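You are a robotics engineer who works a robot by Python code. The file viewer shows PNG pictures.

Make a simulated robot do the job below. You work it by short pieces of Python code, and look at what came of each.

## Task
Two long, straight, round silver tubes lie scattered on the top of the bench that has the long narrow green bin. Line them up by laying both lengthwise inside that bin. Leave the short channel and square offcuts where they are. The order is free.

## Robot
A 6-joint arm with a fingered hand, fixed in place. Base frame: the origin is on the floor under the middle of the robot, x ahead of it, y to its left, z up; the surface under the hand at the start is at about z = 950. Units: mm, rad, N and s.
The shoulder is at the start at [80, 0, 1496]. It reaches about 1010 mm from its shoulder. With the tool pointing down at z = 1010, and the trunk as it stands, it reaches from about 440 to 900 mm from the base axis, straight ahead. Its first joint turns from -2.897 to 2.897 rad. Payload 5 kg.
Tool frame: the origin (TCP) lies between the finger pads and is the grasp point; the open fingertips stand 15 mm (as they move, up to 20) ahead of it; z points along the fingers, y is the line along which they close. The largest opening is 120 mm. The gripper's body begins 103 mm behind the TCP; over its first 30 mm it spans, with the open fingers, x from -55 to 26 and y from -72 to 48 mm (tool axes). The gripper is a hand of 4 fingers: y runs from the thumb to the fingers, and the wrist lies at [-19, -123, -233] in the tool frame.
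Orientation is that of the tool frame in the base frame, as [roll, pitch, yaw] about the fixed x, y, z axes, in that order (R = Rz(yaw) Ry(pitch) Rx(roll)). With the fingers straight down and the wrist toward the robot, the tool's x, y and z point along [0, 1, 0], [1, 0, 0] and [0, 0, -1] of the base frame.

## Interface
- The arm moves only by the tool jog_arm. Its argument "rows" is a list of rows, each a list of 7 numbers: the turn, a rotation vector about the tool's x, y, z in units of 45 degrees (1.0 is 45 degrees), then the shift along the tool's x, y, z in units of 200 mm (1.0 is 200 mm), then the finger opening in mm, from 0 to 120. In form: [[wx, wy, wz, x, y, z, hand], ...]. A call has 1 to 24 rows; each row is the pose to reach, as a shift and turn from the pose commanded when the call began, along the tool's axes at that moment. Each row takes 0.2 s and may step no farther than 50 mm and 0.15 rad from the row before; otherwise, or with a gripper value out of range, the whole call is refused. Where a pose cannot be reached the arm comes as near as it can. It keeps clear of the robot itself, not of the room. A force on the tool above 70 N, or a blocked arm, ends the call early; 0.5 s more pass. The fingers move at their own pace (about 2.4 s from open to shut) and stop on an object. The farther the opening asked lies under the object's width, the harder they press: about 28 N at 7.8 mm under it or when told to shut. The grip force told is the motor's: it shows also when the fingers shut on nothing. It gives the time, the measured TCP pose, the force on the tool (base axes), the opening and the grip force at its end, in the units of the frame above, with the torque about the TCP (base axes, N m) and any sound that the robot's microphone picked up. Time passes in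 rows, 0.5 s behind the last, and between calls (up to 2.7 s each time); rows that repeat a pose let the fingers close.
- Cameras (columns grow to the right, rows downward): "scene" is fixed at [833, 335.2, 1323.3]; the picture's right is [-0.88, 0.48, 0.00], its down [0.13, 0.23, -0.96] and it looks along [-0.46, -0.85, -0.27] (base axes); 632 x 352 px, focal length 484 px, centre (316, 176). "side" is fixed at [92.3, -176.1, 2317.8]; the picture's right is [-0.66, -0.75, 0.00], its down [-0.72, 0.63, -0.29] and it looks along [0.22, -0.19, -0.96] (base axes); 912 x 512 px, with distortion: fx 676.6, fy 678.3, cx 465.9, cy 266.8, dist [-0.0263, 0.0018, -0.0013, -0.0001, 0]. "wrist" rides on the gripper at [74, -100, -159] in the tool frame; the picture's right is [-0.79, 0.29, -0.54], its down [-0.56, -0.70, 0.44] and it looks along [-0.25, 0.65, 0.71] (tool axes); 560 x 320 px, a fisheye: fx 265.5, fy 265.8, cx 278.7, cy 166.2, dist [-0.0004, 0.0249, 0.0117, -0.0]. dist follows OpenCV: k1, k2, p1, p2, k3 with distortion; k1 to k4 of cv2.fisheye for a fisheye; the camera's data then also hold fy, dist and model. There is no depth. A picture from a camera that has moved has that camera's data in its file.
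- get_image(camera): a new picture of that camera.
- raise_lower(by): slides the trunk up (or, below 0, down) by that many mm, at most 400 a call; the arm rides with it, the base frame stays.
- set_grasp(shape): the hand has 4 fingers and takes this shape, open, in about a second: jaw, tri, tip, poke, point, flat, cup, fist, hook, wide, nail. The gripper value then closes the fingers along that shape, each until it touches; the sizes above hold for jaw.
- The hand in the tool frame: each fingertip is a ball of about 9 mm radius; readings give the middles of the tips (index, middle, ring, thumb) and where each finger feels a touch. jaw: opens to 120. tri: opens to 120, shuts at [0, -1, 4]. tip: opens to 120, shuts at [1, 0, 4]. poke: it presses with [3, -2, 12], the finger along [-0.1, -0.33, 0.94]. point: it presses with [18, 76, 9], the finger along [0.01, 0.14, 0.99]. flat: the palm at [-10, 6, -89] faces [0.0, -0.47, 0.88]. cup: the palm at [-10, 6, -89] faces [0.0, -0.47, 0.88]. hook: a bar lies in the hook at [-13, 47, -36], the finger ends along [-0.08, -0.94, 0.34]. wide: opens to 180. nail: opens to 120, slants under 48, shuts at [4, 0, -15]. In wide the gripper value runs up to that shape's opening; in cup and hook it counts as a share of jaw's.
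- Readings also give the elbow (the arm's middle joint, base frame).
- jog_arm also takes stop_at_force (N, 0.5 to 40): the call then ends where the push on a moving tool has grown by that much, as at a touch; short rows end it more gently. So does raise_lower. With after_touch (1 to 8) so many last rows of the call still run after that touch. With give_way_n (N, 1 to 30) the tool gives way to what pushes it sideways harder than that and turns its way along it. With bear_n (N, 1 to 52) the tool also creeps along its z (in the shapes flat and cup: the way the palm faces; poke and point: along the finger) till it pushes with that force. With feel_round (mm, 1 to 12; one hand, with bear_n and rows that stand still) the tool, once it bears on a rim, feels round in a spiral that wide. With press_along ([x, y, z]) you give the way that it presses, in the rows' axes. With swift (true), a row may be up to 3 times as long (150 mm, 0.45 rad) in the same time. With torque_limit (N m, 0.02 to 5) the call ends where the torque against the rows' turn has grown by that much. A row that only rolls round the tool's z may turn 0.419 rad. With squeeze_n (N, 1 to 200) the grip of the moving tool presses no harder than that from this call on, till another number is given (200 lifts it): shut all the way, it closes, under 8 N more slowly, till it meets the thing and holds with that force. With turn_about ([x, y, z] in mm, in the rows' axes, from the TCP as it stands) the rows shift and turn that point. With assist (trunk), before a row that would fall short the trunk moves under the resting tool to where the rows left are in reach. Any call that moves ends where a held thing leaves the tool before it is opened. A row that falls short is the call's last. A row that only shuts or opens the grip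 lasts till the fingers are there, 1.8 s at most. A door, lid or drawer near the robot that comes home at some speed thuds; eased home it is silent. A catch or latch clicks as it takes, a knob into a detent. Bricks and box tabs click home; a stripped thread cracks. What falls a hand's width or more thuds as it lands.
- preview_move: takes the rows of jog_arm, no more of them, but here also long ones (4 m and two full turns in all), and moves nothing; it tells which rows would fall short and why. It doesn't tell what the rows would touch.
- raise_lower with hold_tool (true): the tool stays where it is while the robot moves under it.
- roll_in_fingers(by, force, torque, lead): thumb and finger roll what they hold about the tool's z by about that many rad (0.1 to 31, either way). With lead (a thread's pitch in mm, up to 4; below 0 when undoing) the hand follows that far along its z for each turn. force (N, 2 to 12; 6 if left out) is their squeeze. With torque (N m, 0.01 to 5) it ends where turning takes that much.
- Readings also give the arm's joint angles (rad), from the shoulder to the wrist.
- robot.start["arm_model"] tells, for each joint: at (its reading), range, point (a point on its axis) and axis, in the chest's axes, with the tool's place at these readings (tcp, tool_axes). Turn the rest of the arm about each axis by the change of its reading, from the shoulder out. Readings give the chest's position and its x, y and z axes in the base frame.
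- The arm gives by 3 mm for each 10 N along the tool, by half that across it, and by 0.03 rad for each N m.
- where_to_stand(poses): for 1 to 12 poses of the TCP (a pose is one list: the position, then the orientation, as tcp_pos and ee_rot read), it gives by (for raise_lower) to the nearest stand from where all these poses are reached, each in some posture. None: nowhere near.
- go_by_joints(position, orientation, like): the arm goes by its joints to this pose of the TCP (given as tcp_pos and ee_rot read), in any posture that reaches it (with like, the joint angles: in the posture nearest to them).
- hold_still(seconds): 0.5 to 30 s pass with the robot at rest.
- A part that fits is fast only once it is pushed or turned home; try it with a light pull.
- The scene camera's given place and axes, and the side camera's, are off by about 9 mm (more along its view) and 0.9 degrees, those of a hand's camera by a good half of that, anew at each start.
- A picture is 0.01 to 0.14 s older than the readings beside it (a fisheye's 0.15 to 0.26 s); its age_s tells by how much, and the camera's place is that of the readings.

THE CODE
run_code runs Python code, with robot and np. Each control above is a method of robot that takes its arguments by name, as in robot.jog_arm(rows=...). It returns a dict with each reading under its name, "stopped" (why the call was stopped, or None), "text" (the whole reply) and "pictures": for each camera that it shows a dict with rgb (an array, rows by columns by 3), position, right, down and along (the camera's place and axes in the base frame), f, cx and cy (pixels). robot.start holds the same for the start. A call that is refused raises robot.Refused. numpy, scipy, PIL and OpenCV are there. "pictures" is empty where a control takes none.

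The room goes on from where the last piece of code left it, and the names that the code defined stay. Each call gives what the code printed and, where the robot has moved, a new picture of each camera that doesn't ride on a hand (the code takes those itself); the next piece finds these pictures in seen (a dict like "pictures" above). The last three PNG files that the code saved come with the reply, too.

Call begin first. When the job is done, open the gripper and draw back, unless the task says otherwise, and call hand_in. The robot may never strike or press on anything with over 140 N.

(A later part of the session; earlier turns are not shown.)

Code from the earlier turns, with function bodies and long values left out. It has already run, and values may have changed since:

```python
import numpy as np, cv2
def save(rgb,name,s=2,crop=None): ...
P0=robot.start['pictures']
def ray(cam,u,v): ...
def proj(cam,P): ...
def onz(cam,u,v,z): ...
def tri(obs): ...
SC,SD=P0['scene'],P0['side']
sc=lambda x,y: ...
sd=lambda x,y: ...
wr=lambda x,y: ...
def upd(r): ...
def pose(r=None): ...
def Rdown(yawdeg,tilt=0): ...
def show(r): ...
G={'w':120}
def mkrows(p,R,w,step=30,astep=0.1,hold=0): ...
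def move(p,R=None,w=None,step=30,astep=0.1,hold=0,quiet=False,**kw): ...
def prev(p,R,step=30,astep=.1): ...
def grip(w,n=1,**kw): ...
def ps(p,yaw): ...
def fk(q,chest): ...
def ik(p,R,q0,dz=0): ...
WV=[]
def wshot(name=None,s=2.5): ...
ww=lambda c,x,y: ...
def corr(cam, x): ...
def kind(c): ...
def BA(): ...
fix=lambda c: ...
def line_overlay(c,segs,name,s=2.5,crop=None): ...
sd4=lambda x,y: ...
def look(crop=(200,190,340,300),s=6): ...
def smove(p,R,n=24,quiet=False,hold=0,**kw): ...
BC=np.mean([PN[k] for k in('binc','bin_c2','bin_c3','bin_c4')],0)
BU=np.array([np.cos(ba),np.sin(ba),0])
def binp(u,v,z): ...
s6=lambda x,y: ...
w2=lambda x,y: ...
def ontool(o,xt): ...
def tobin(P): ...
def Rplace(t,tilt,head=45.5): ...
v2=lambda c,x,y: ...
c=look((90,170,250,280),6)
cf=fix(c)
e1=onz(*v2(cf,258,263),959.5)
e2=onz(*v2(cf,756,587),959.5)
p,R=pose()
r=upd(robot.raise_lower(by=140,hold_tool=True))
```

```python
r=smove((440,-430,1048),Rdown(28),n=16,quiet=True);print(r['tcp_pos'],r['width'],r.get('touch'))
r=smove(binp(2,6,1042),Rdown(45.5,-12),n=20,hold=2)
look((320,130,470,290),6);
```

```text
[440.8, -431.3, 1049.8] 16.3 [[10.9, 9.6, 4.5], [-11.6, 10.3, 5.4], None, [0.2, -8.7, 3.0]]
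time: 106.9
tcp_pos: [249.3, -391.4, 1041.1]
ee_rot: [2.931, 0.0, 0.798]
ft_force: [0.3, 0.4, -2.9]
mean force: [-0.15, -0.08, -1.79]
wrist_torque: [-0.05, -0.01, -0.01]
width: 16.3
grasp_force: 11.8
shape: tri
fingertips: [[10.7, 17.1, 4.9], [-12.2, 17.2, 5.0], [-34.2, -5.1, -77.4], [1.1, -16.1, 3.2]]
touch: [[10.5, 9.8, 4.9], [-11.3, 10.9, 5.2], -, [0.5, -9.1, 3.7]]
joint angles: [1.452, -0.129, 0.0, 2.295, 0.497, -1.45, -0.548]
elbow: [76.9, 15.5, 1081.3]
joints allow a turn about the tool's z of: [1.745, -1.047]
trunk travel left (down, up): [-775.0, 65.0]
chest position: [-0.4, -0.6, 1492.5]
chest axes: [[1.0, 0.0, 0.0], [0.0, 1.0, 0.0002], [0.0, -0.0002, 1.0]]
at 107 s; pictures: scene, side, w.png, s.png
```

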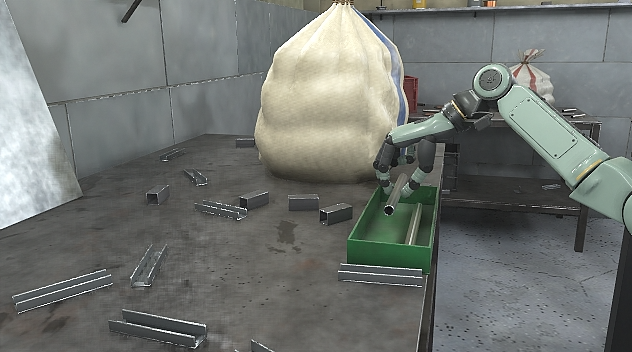

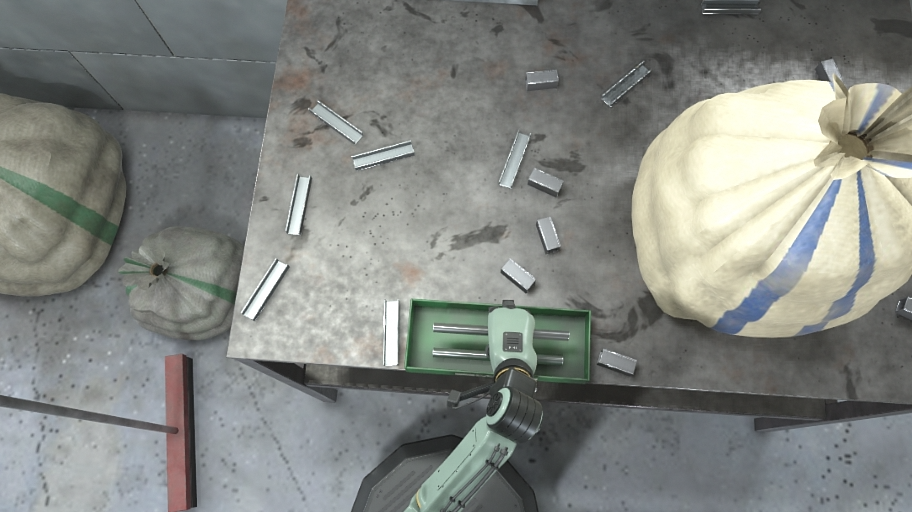

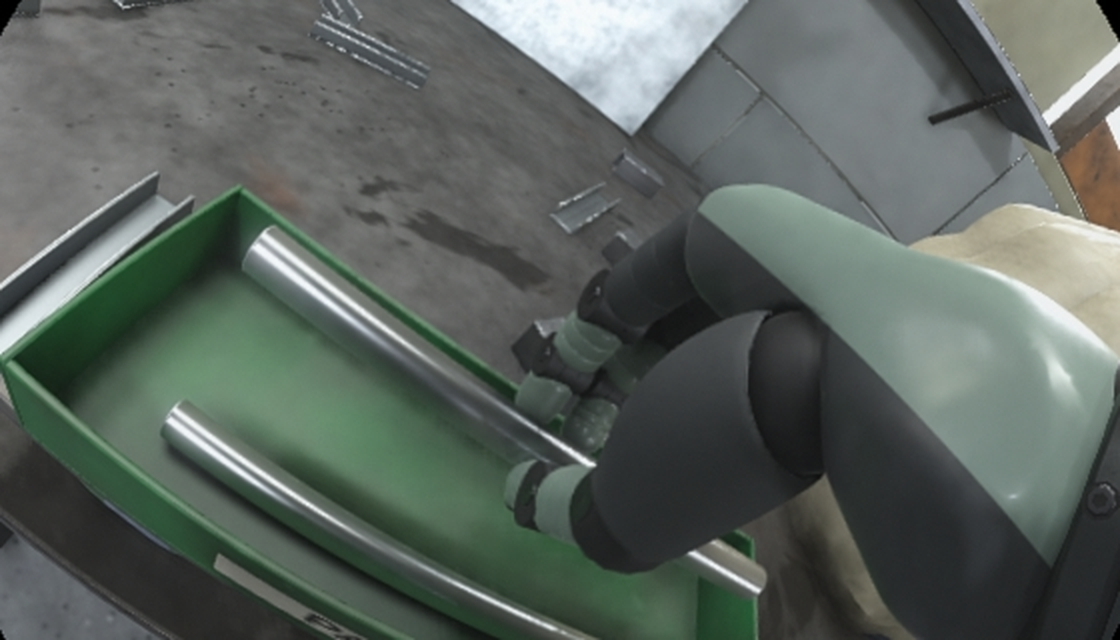

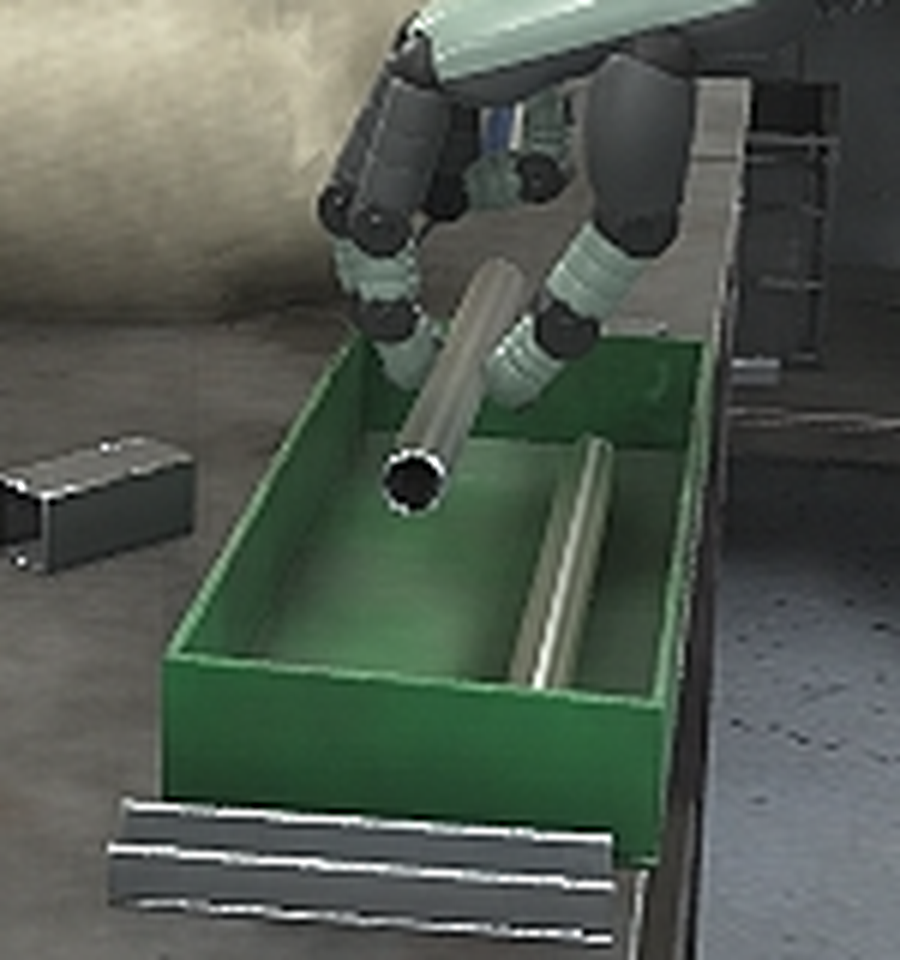

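```python
c=WV[-1];p,R=c['tcp']
s6=lambda x,y:(fix(SC),320+x/6-.5,130+y/6-.5)
w2=lambda x,y:(fix(c),x/2-.5,y/2-.5)
def onu(o,u):
    a,d=ray(*o);return tobin(a+d*(u-(a-BC)@BU)/(d@BU))
print('tcp',tobin(p))
for k,(x,y,u) in {'midPIP':(318,208,-12),'mid2':(335,258,-12),'midDIP':(348,315,-12),'thIP':(598,338,0),'thIPb':(578,358,0),'thtip':(545,392,0),'thtipb':(520,410,0),'thMCP':(677,240,0),
 'wallL':(290,452,0),'wallR':(682,490,0),'A_L':(543,560,0),'A_R':(590,560,0)}.items(): print(k,onu(s6(x,y),u))
for k,o in {'Bn':[s6(414,482),w2(259,249),(fix(SD),433.5,327.5)],'Bf':[s6(503,280),w2(757,584),(fix(SD),570,337)],'An':[w2(176,418),(fix(SD),433,353)],'Af':[s6(596,450),(fix(SD),563,361)],'c1':[s6(165,657),w2(240,187)],'c2':[s6(668,707),w2(1,361)]}.items():
    P,e=tri(o);print(k,tobin(P),R.inv().apply(P-p),e)
for x,y in[(178,652),(657,697),(366,324),(700,344)]: print(tobin(onz(*s6(x,y),1000)))
```

```text
tcp [   0.4    6.6 1041.1]
midPIP [ -12.    61.4 1086.1]
mid2 [ -12.    55.4 1069.1]
midDIP [ -12.    50.7 1049.5]
thIP [  -0.   -33.  1050.2]
thIPb [  -0.   -26.9 1042.9]
thtip [   0.   -16.7 1030.6]
thtipb [  -0.    -8.7 1023.8]
thMCP [  -0.   -56.6 1084.5]
wallL [  -0.    67.8 1003.3]
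wallR [   0.   -62.1 1000. ]
A_L [  0.  -18.  971.7]
A_R [  0.  -33.4 973.1]
Bn [ 127.     9.1 1039.6] [126.6   2.7   2.1] [1.2, 0.9, 0.4]
Bf [-135.2    9.5 1030.8] [-135.6    0.2   10.5] [1.3, 0.7, 0.7]
An [128.1 -27.7 966.2] [127.9 -48.7  66.2] [0.4, 0.4]
Af [-131.  -27.  968.] [-131.3  -48.6   64.4] [0.7, 0.7]
c1 [177.4  72.4 999.2] [176.8  56.3  54.9] [1.1, 1.1]
c2 [178.6 -66.3 999.4] [178.5 -79.2  25.7] [0.1, 0.1]
[ 172.9   70.3 1000. ]
[ 173.7  -63.  1000. ]
[-172.3   67.  1000. ]
[-172.4  -61.3 1000. ]
at 107 s; pictures: none, as the robot has not moved
```

```python
RBp=Rplace((262,2.5,-7),-11)
r=smove(binp(2,11.5,992),RBp,n=12,hold=2);print(tobin(pose()[0]))
look((320,150,470,290),6);
```

```text
time: 109.7
tcp_pos: [254.0, -391.3, 991.7]
ee_rot: [2.952, 0.027, 0.799]
ft_force: [-0.1, -0.3, -0.2]
mean force: [-0.1, 0.03, -2.12]
wrist_torque: [0.03, 0.02, 0.01]
width: 16.7
grasp_force: 12.1
shape: tri
fingertips: [[10.5, 16.2, 4.3], [-10.7, 16.9, 3.8], [-34.2, -5.1, -77.4], [0.5, -16.9, 3.0]]
touch: [[10.9, 9.6, 4.3], [-11.4, 9.5, 3.8], -, [0.3, -9.2, 2.3]]
joint angles: [1.41, -0.176, 0.0, 2.197, 0.457, -1.311, -0.602]
elbow: [74.4, 33.9, 1086.5]
joints allow a turn about the tool's z of: [1.92, -1.222]
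trunk travel left (down, up): [-775.0, 65.0]
chest position: [-0.4, -0.6, 1492.5]
chest axes: [[1.0, 0.0, 0.0], [0.0, 1.0, 0.0001], [0.0, -0.0001, 1.0]]
[  3.7   9.8 991.7]
at 110 s; pictures: scene, side, w.png, s.png
```

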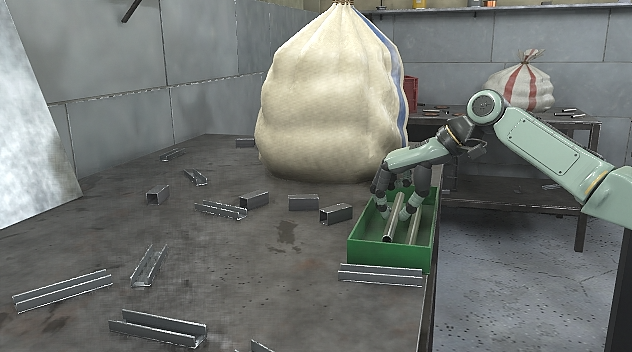

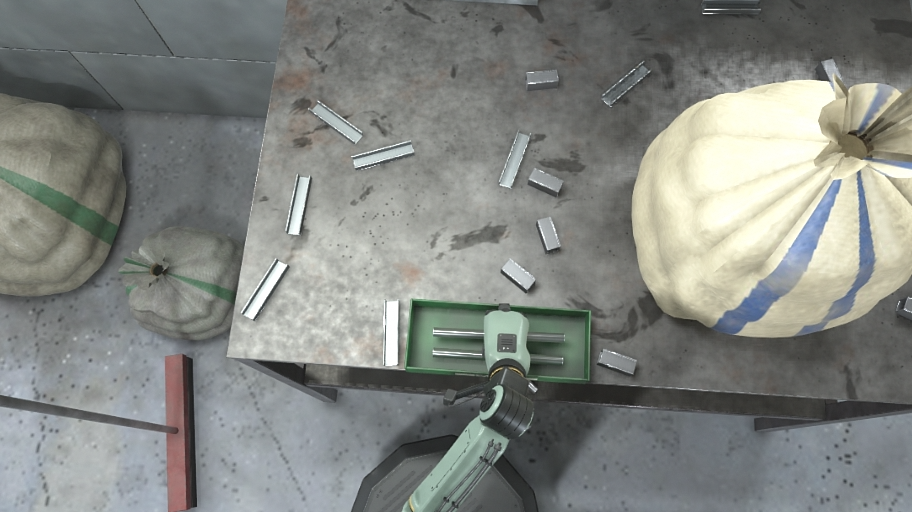

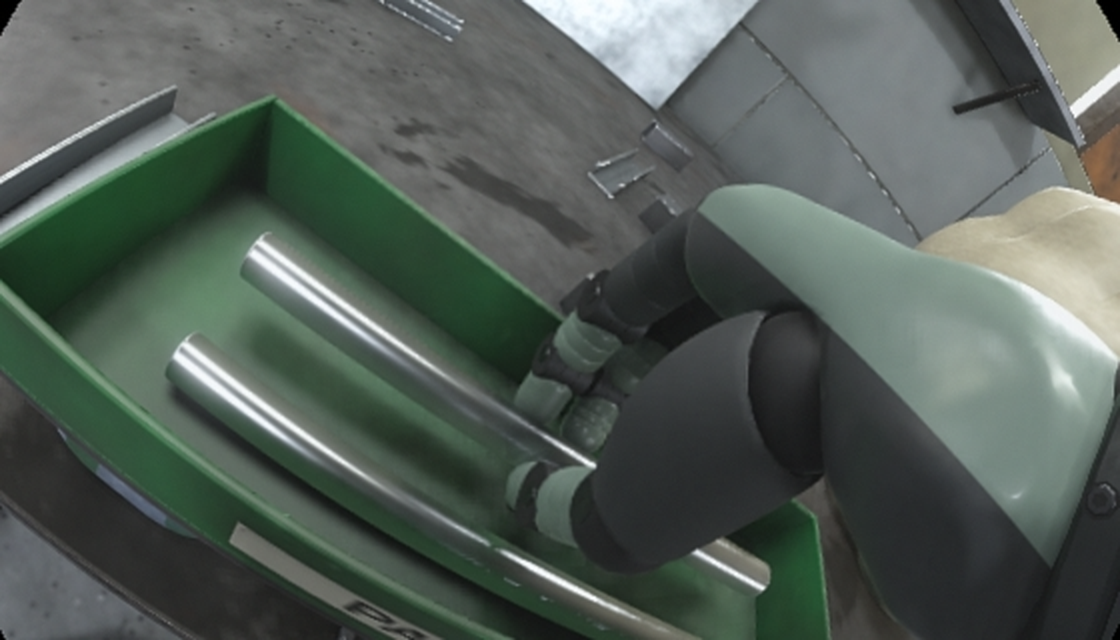

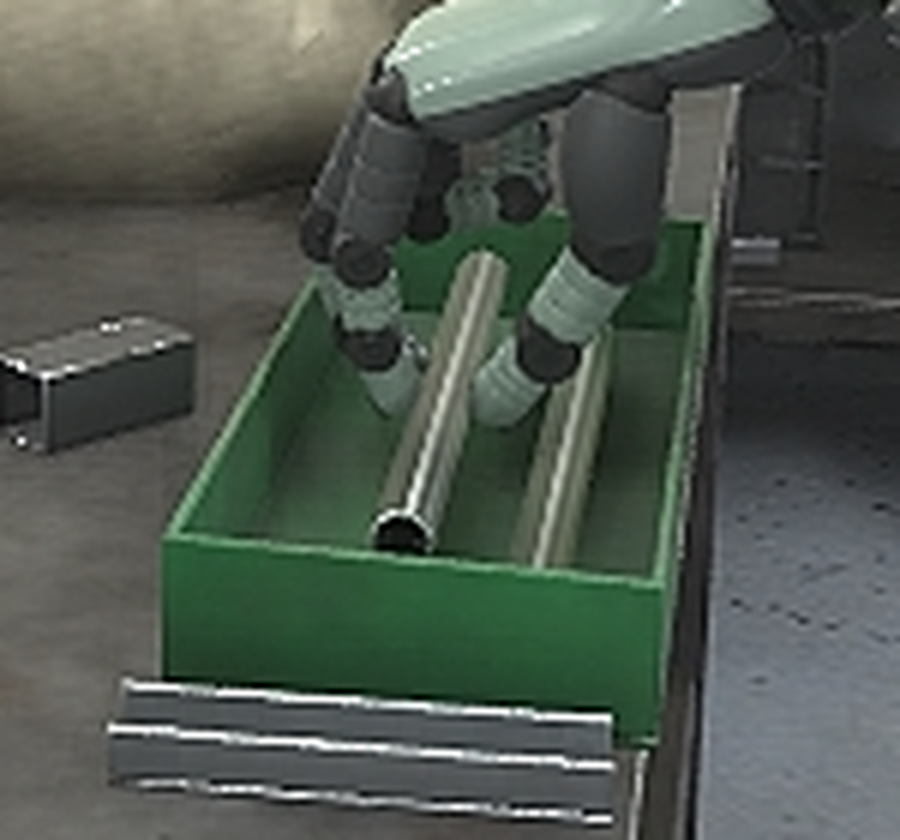

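```python
p,R=pose()
r=move(binp(3,10.5,963),R,step=1.5,stop_at_force=2.5,quiet=True);print(r['text']);print(tobin(pose()[0]))
look((320,150,470,290),6);
```

```text
time: 113.5
tcp_pos: [253.3, -393.6, 972.5]
ee_rot: [2.952, 0.027, 0.799]
ft_force: [-0.2, 0.4, -0.6]
wrist_torque: [0.0, -0.02, 0.02]
width: 17.1
grasp_force: 12.0
shape: tri
fingertips: [[10.2, 16.4, 5.6], [-10.7, 16.9, 3.8], [-34.2, -5.1, -77.4], [1.7, -16.1, 3.2]]
touch: [[10.5, 10.8, 5.0], [-11.9, 9.6, 4.8], -, [0.9, -9.0, 2.8]]
joint angles: [1.412, -0.187, 0.0, 2.147, 0.464, -1.257, -0.632]
elbow: [77.3, 38.4, 1087.9]
joints allow a turn about the tool's z of: [1.92, -1.222]
trunk travel left (down, up): [-772.0, 68.0]
chest position: [-0.3, -0.7, 1492.5]
chest axes: [[1.0, 0.0, -0.0001], [0.0, 1.0, 0.0002], [0.0001, -0.0002, 1.0]]
stopped in row 16: the force on the tool changed by as much as was asked; the commanded pose now lies on the row's line, as far along as the tool got
[  1.6  11.  972.5]
at 114 s; pictures: scene, side, w.png, s.png
```

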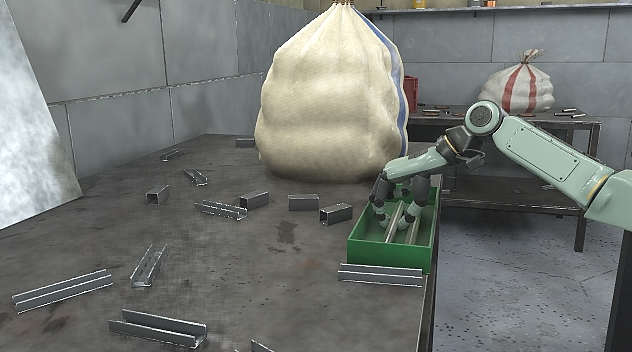

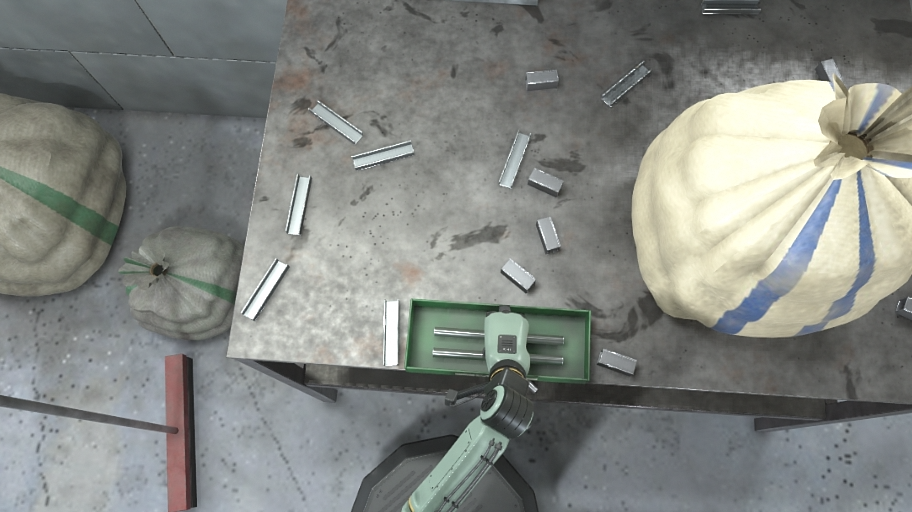

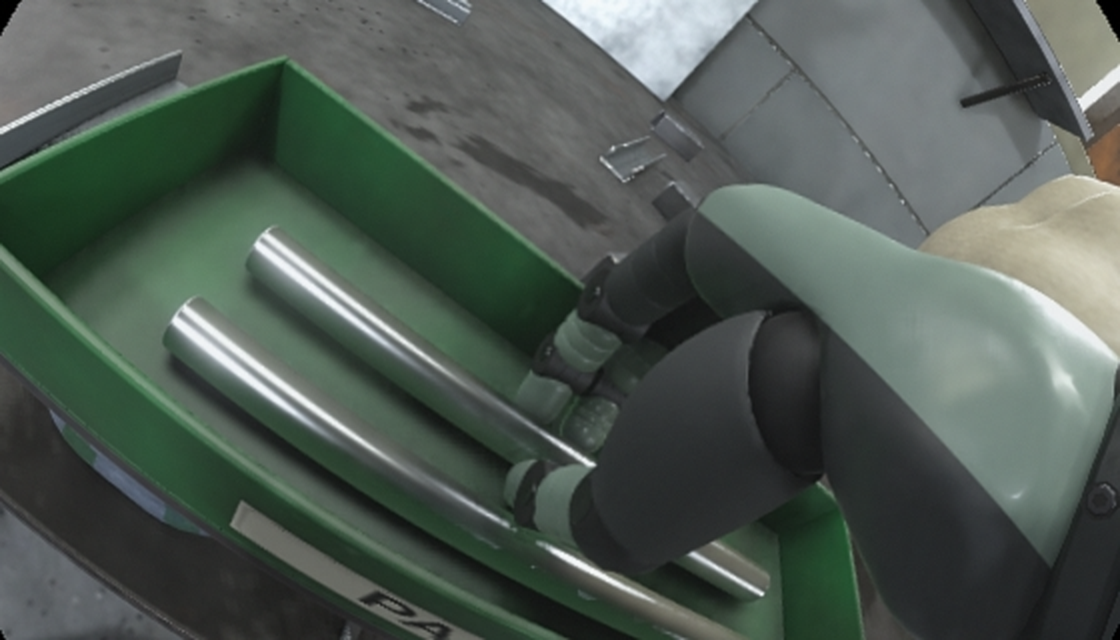

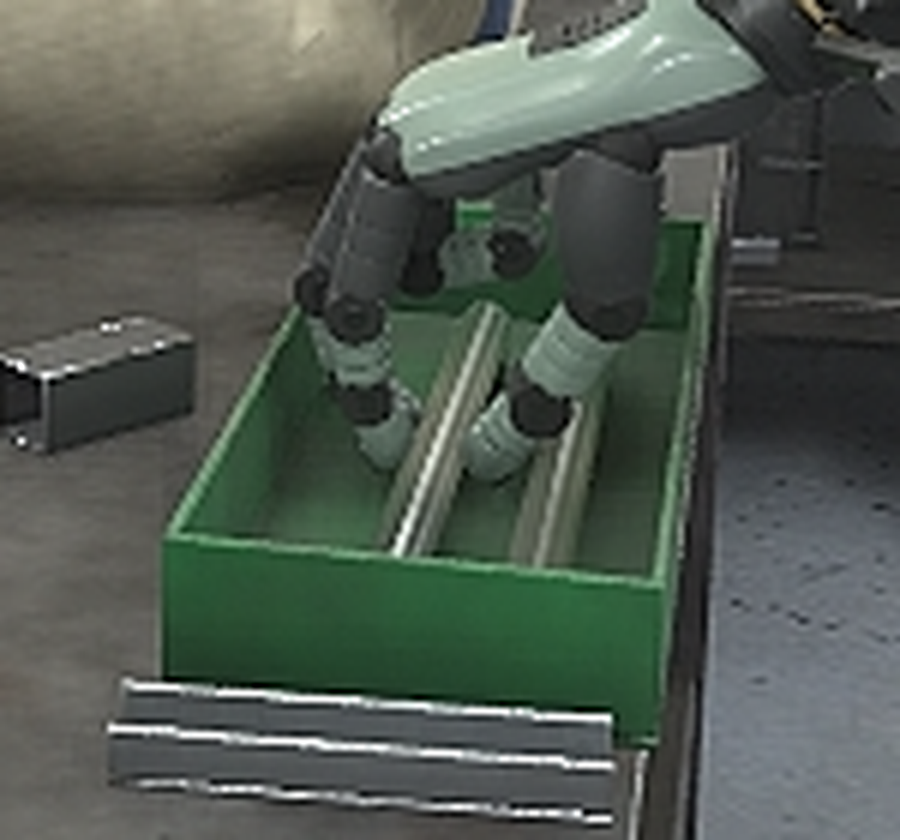

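```python
G['w']=25
r=upd(robot.jog_arm(rows=[[0,0,0,0,0,0,25]]*5));print(r['width'],r.get('touch'),r.get('mean force'))
p,R=pose()
r=move(p+[0,0,24],R,step=3,quiet=True,hold=2);print(r['width'],r.get('touch'),r.get('mean force'))
p,R=pose()
r=move(p+[0,0,60],R,step=12,quiet=True,hold=2);print(r['text'])
look((320,130,470,290),6);
```

```text
23.8 [None, None, None, [3.2, -30.8, 3.3]] [0.45, -0.41, 1.12]
22.7 None [0.1, -0.09, -0.27]
time: 119.4
tcp_pos: [252.8, -391.0, 1057.7]
ee_rot: [2.95, 0.029, 0.798]
ft_force: [0.3, 0.5, 0.1]
mean force: [0.02, 0.34, 0.25]
wrist_torque: [-0.02, 0.03, 0.06]
width: 22.7
grasp_force: 0.0
shape: tri
fingertips: [[11.4, 21.5, 5.2], [-11.2, 21.1, 5.4], [-33.7, -8.1, -64.6], [1.3, -22.4, 4.1]]
joint angles: [1.414, -0.099, 0.0, 2.335, 0.443, -1.504, -0.51]
elbow: [81.9, 4.6, 1082.8]
joints allow a turn about the tool's z of: [1.571, -0.873]
trunk travel left (down, up): [-772.0, 68.0]
chest position: [-0.5, -0.6, 1492.5]
chest axes: [[1.0, 0.0, 0.0], [0.0, 1.0, 0.0001], [0.0, -0.0001, 1.0]]
at 119 s; pictures: scene, side, w.png, s.png
```

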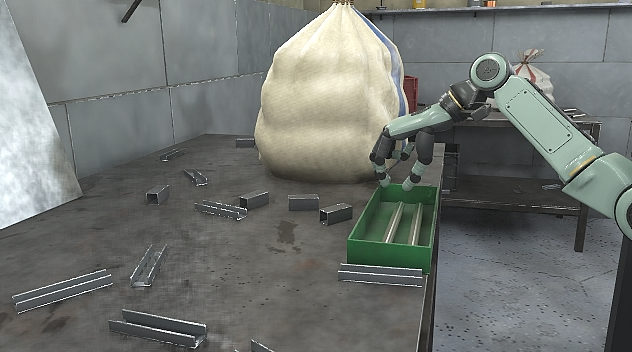

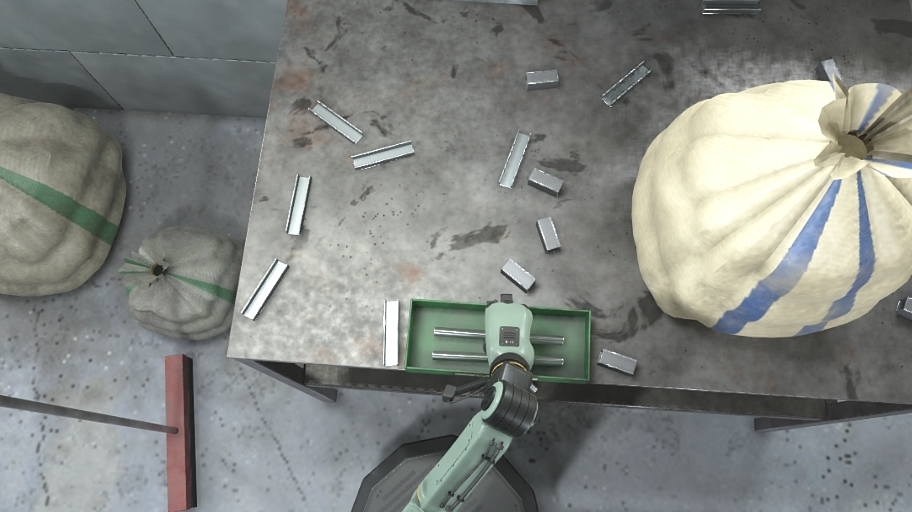

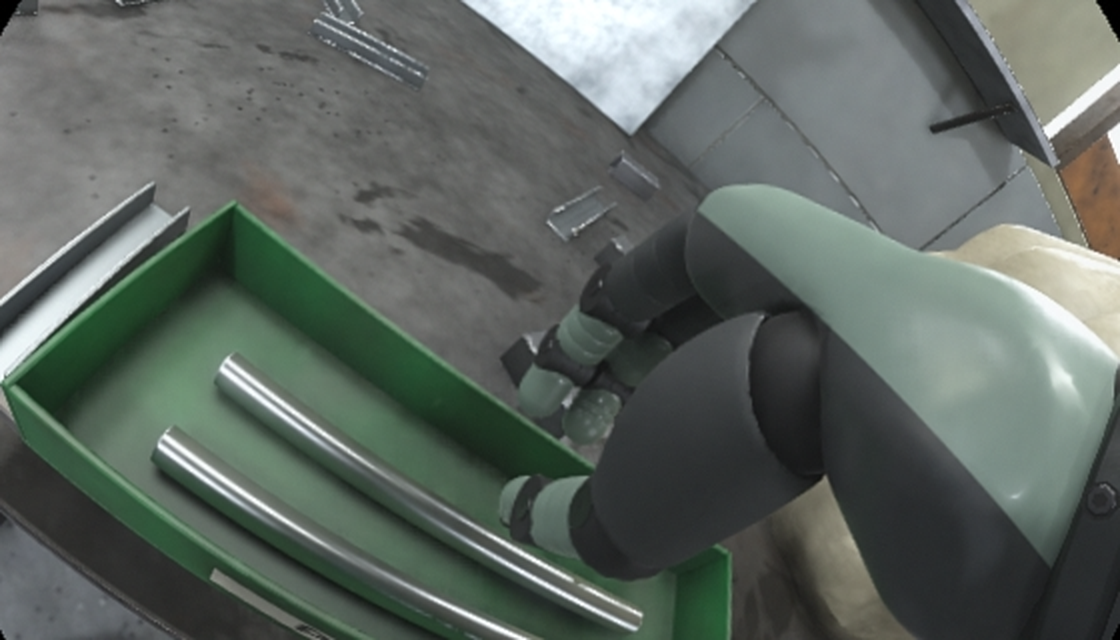

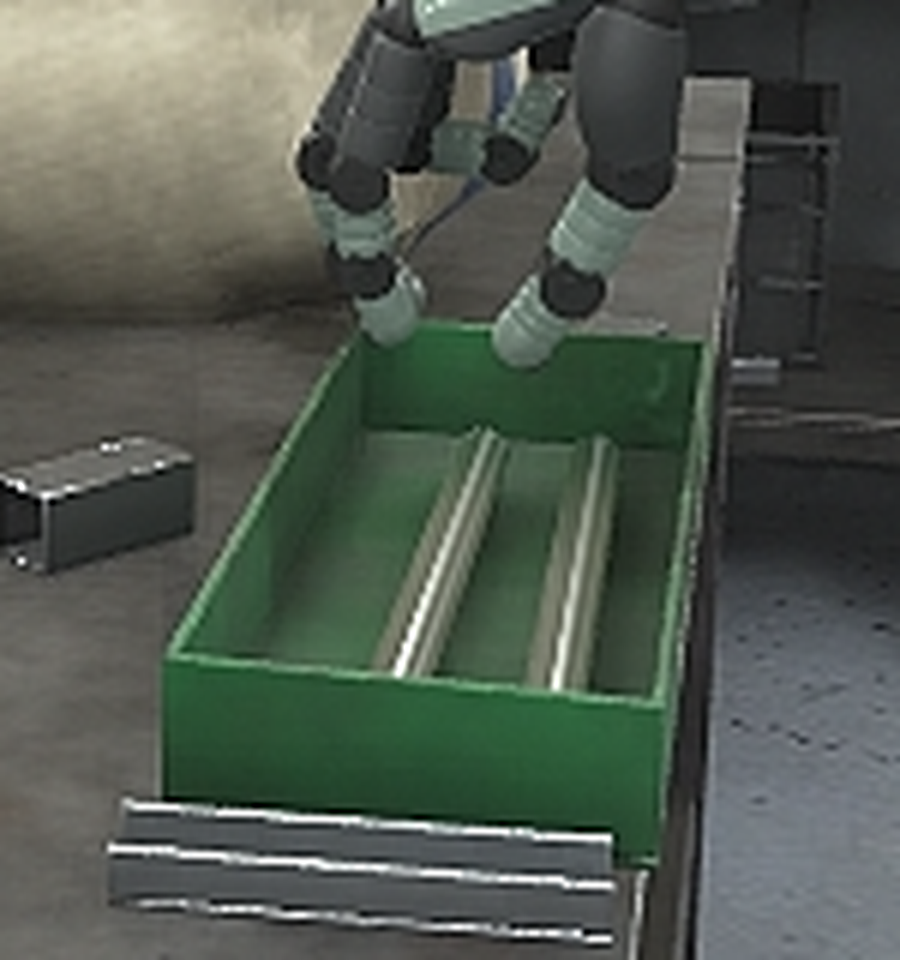

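```python
r=smove((380,-390,1150),Rdown(50),n=14,quiet=True);show(r)
G['w']=120
r=smove((560,-250,1190),Rdown(80),n=16,quiet=True);show(r)
r=upd(robot.set_grasp(shape='jaw'))
r=upd(robot.hold_still(seconds=3));show(r)
d=robot.get_image(camera='side')['pictures']['side']
save(d['rgb'],'d.png',5,(380,270,650,410))
bl=(0.5*d['rgb'].astype(float)+0.5*P0['side']['rgb']).astype(np.uint8)
save(bl,'blend.png',2,(200,0,912,440))
```

```text
{'stopped': None, 'time': 122.7, 'tcp_pos': [380.9, -390.9, 1147.9], 'ee_rot': [3.135, -0.002, 0.869], 'ft_force': [-0.1, 0.8, 0.3], 'wrist_torque': [-0.05, 0.01, 0.0], 'width': 22.7, 'grasp_force': 0.1, 'joint angles': [1.033, 0.311, 0.0, 2.253, 0.213, -1.934, -0.19], 'elbow': [164.2, -137.4, 1116.5]}
   joints allow a turn about the tool's z of [0.873, -0.349]
{'stopped': None, 'time': 126.3, 'tcp_pos': [559.8, -249.8, 1190.8], 'ee_rot': [-3.135, 0.002, 1.397], 'ft_force': [0.7, -0.1, 0.0], 'wrist_torque': [0.0, 0.0, 0.0], 'width': 117.8, 'grasp_force': 0.2, 'joint angles': [0.607, 0.494, 0.0, 2.11, 0.278, -1.997, -0.241], 'elbow': [268.4, -128.2, 1151.5]}
   joints allow a turn about the tool's z of [0.698, -0.175]
{'stopped': None, 'time': 130.2, 'tcp_pos': [559.9, -250.1, 1190.5], 'ee_rot': [-3.135, 0.0, 1.397], 'ft_force': [0.0, 0.6, -0.3], 'wrist_torque': [0.03, -0.03, -0.01], 'width': 117.9, 'grasp_force': 0.0, 'joint angles': [0.607, 0.494, 0.0, 2.108, 0.278, -1.995, -0.241], 'elbow': [266.9, -128.6, 1154.2]}
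   mean force [-0.15, -0.01, 0.0]
at 130 s; pictures: scene, side, d.png, blend.png
```

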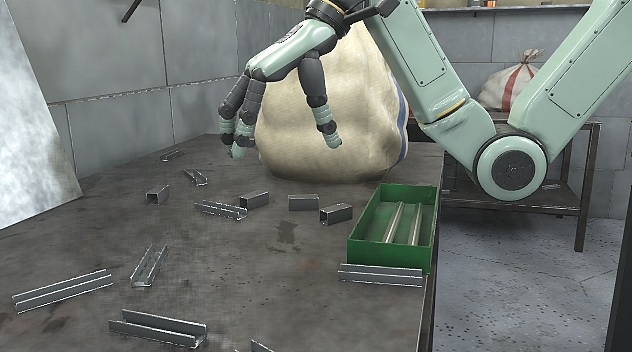

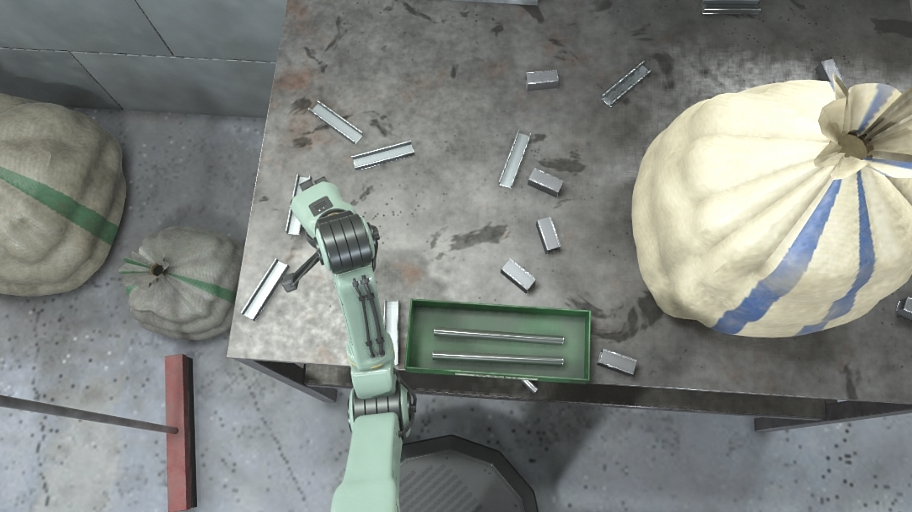

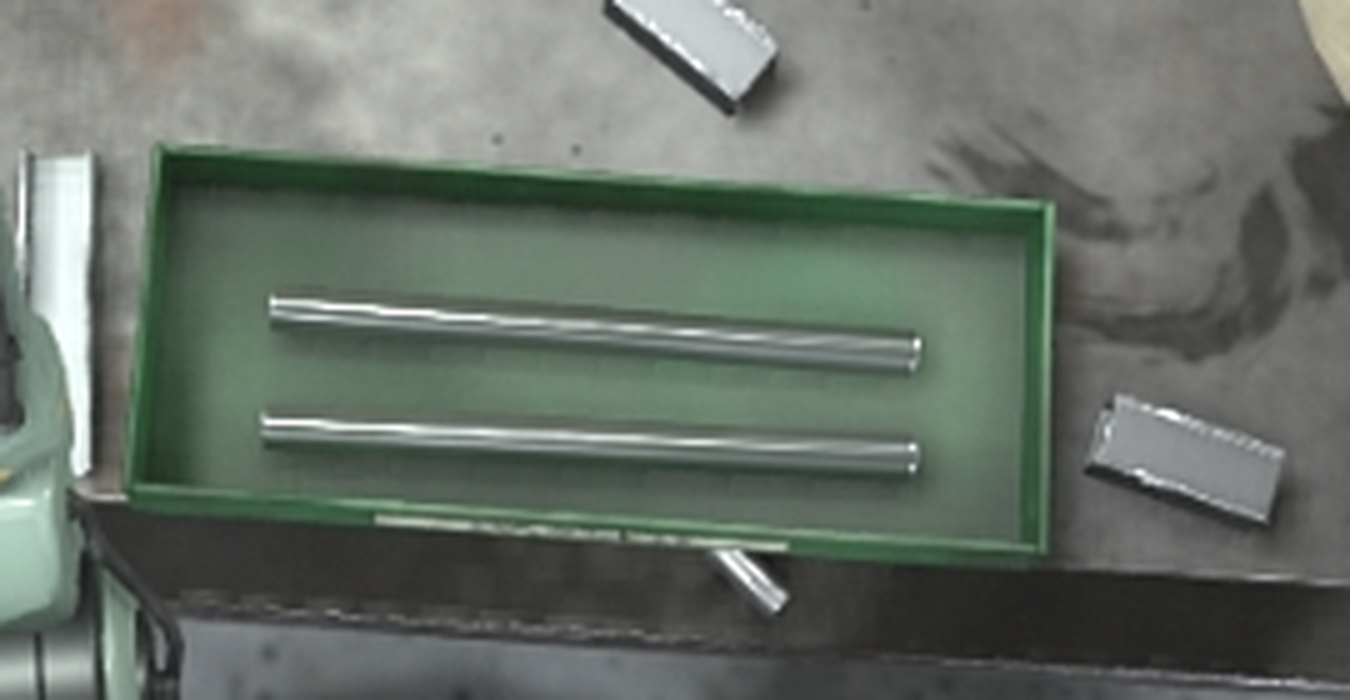

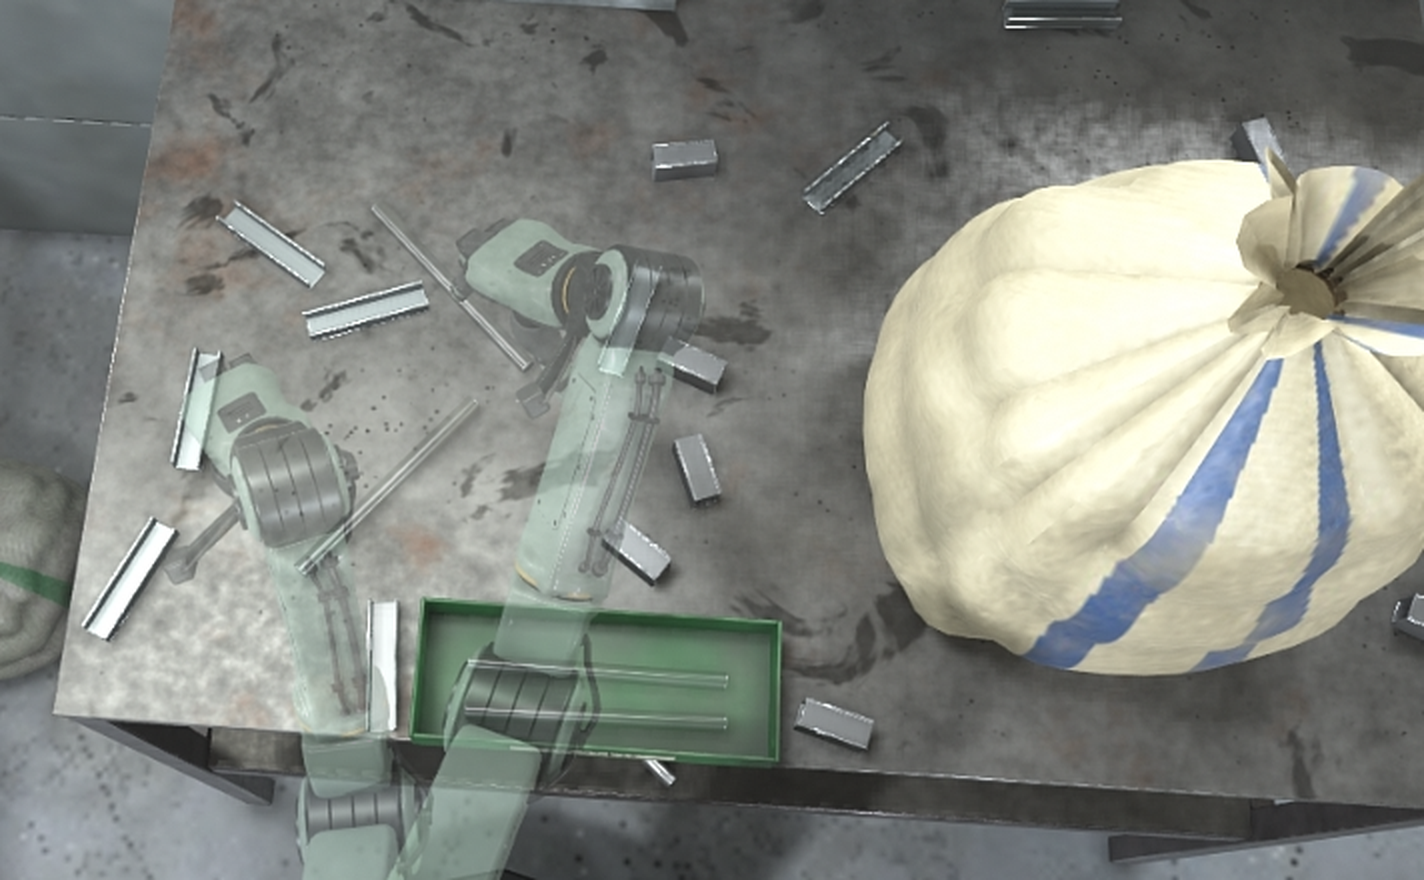

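Request:
hand_in()

```text
Handed in.
```

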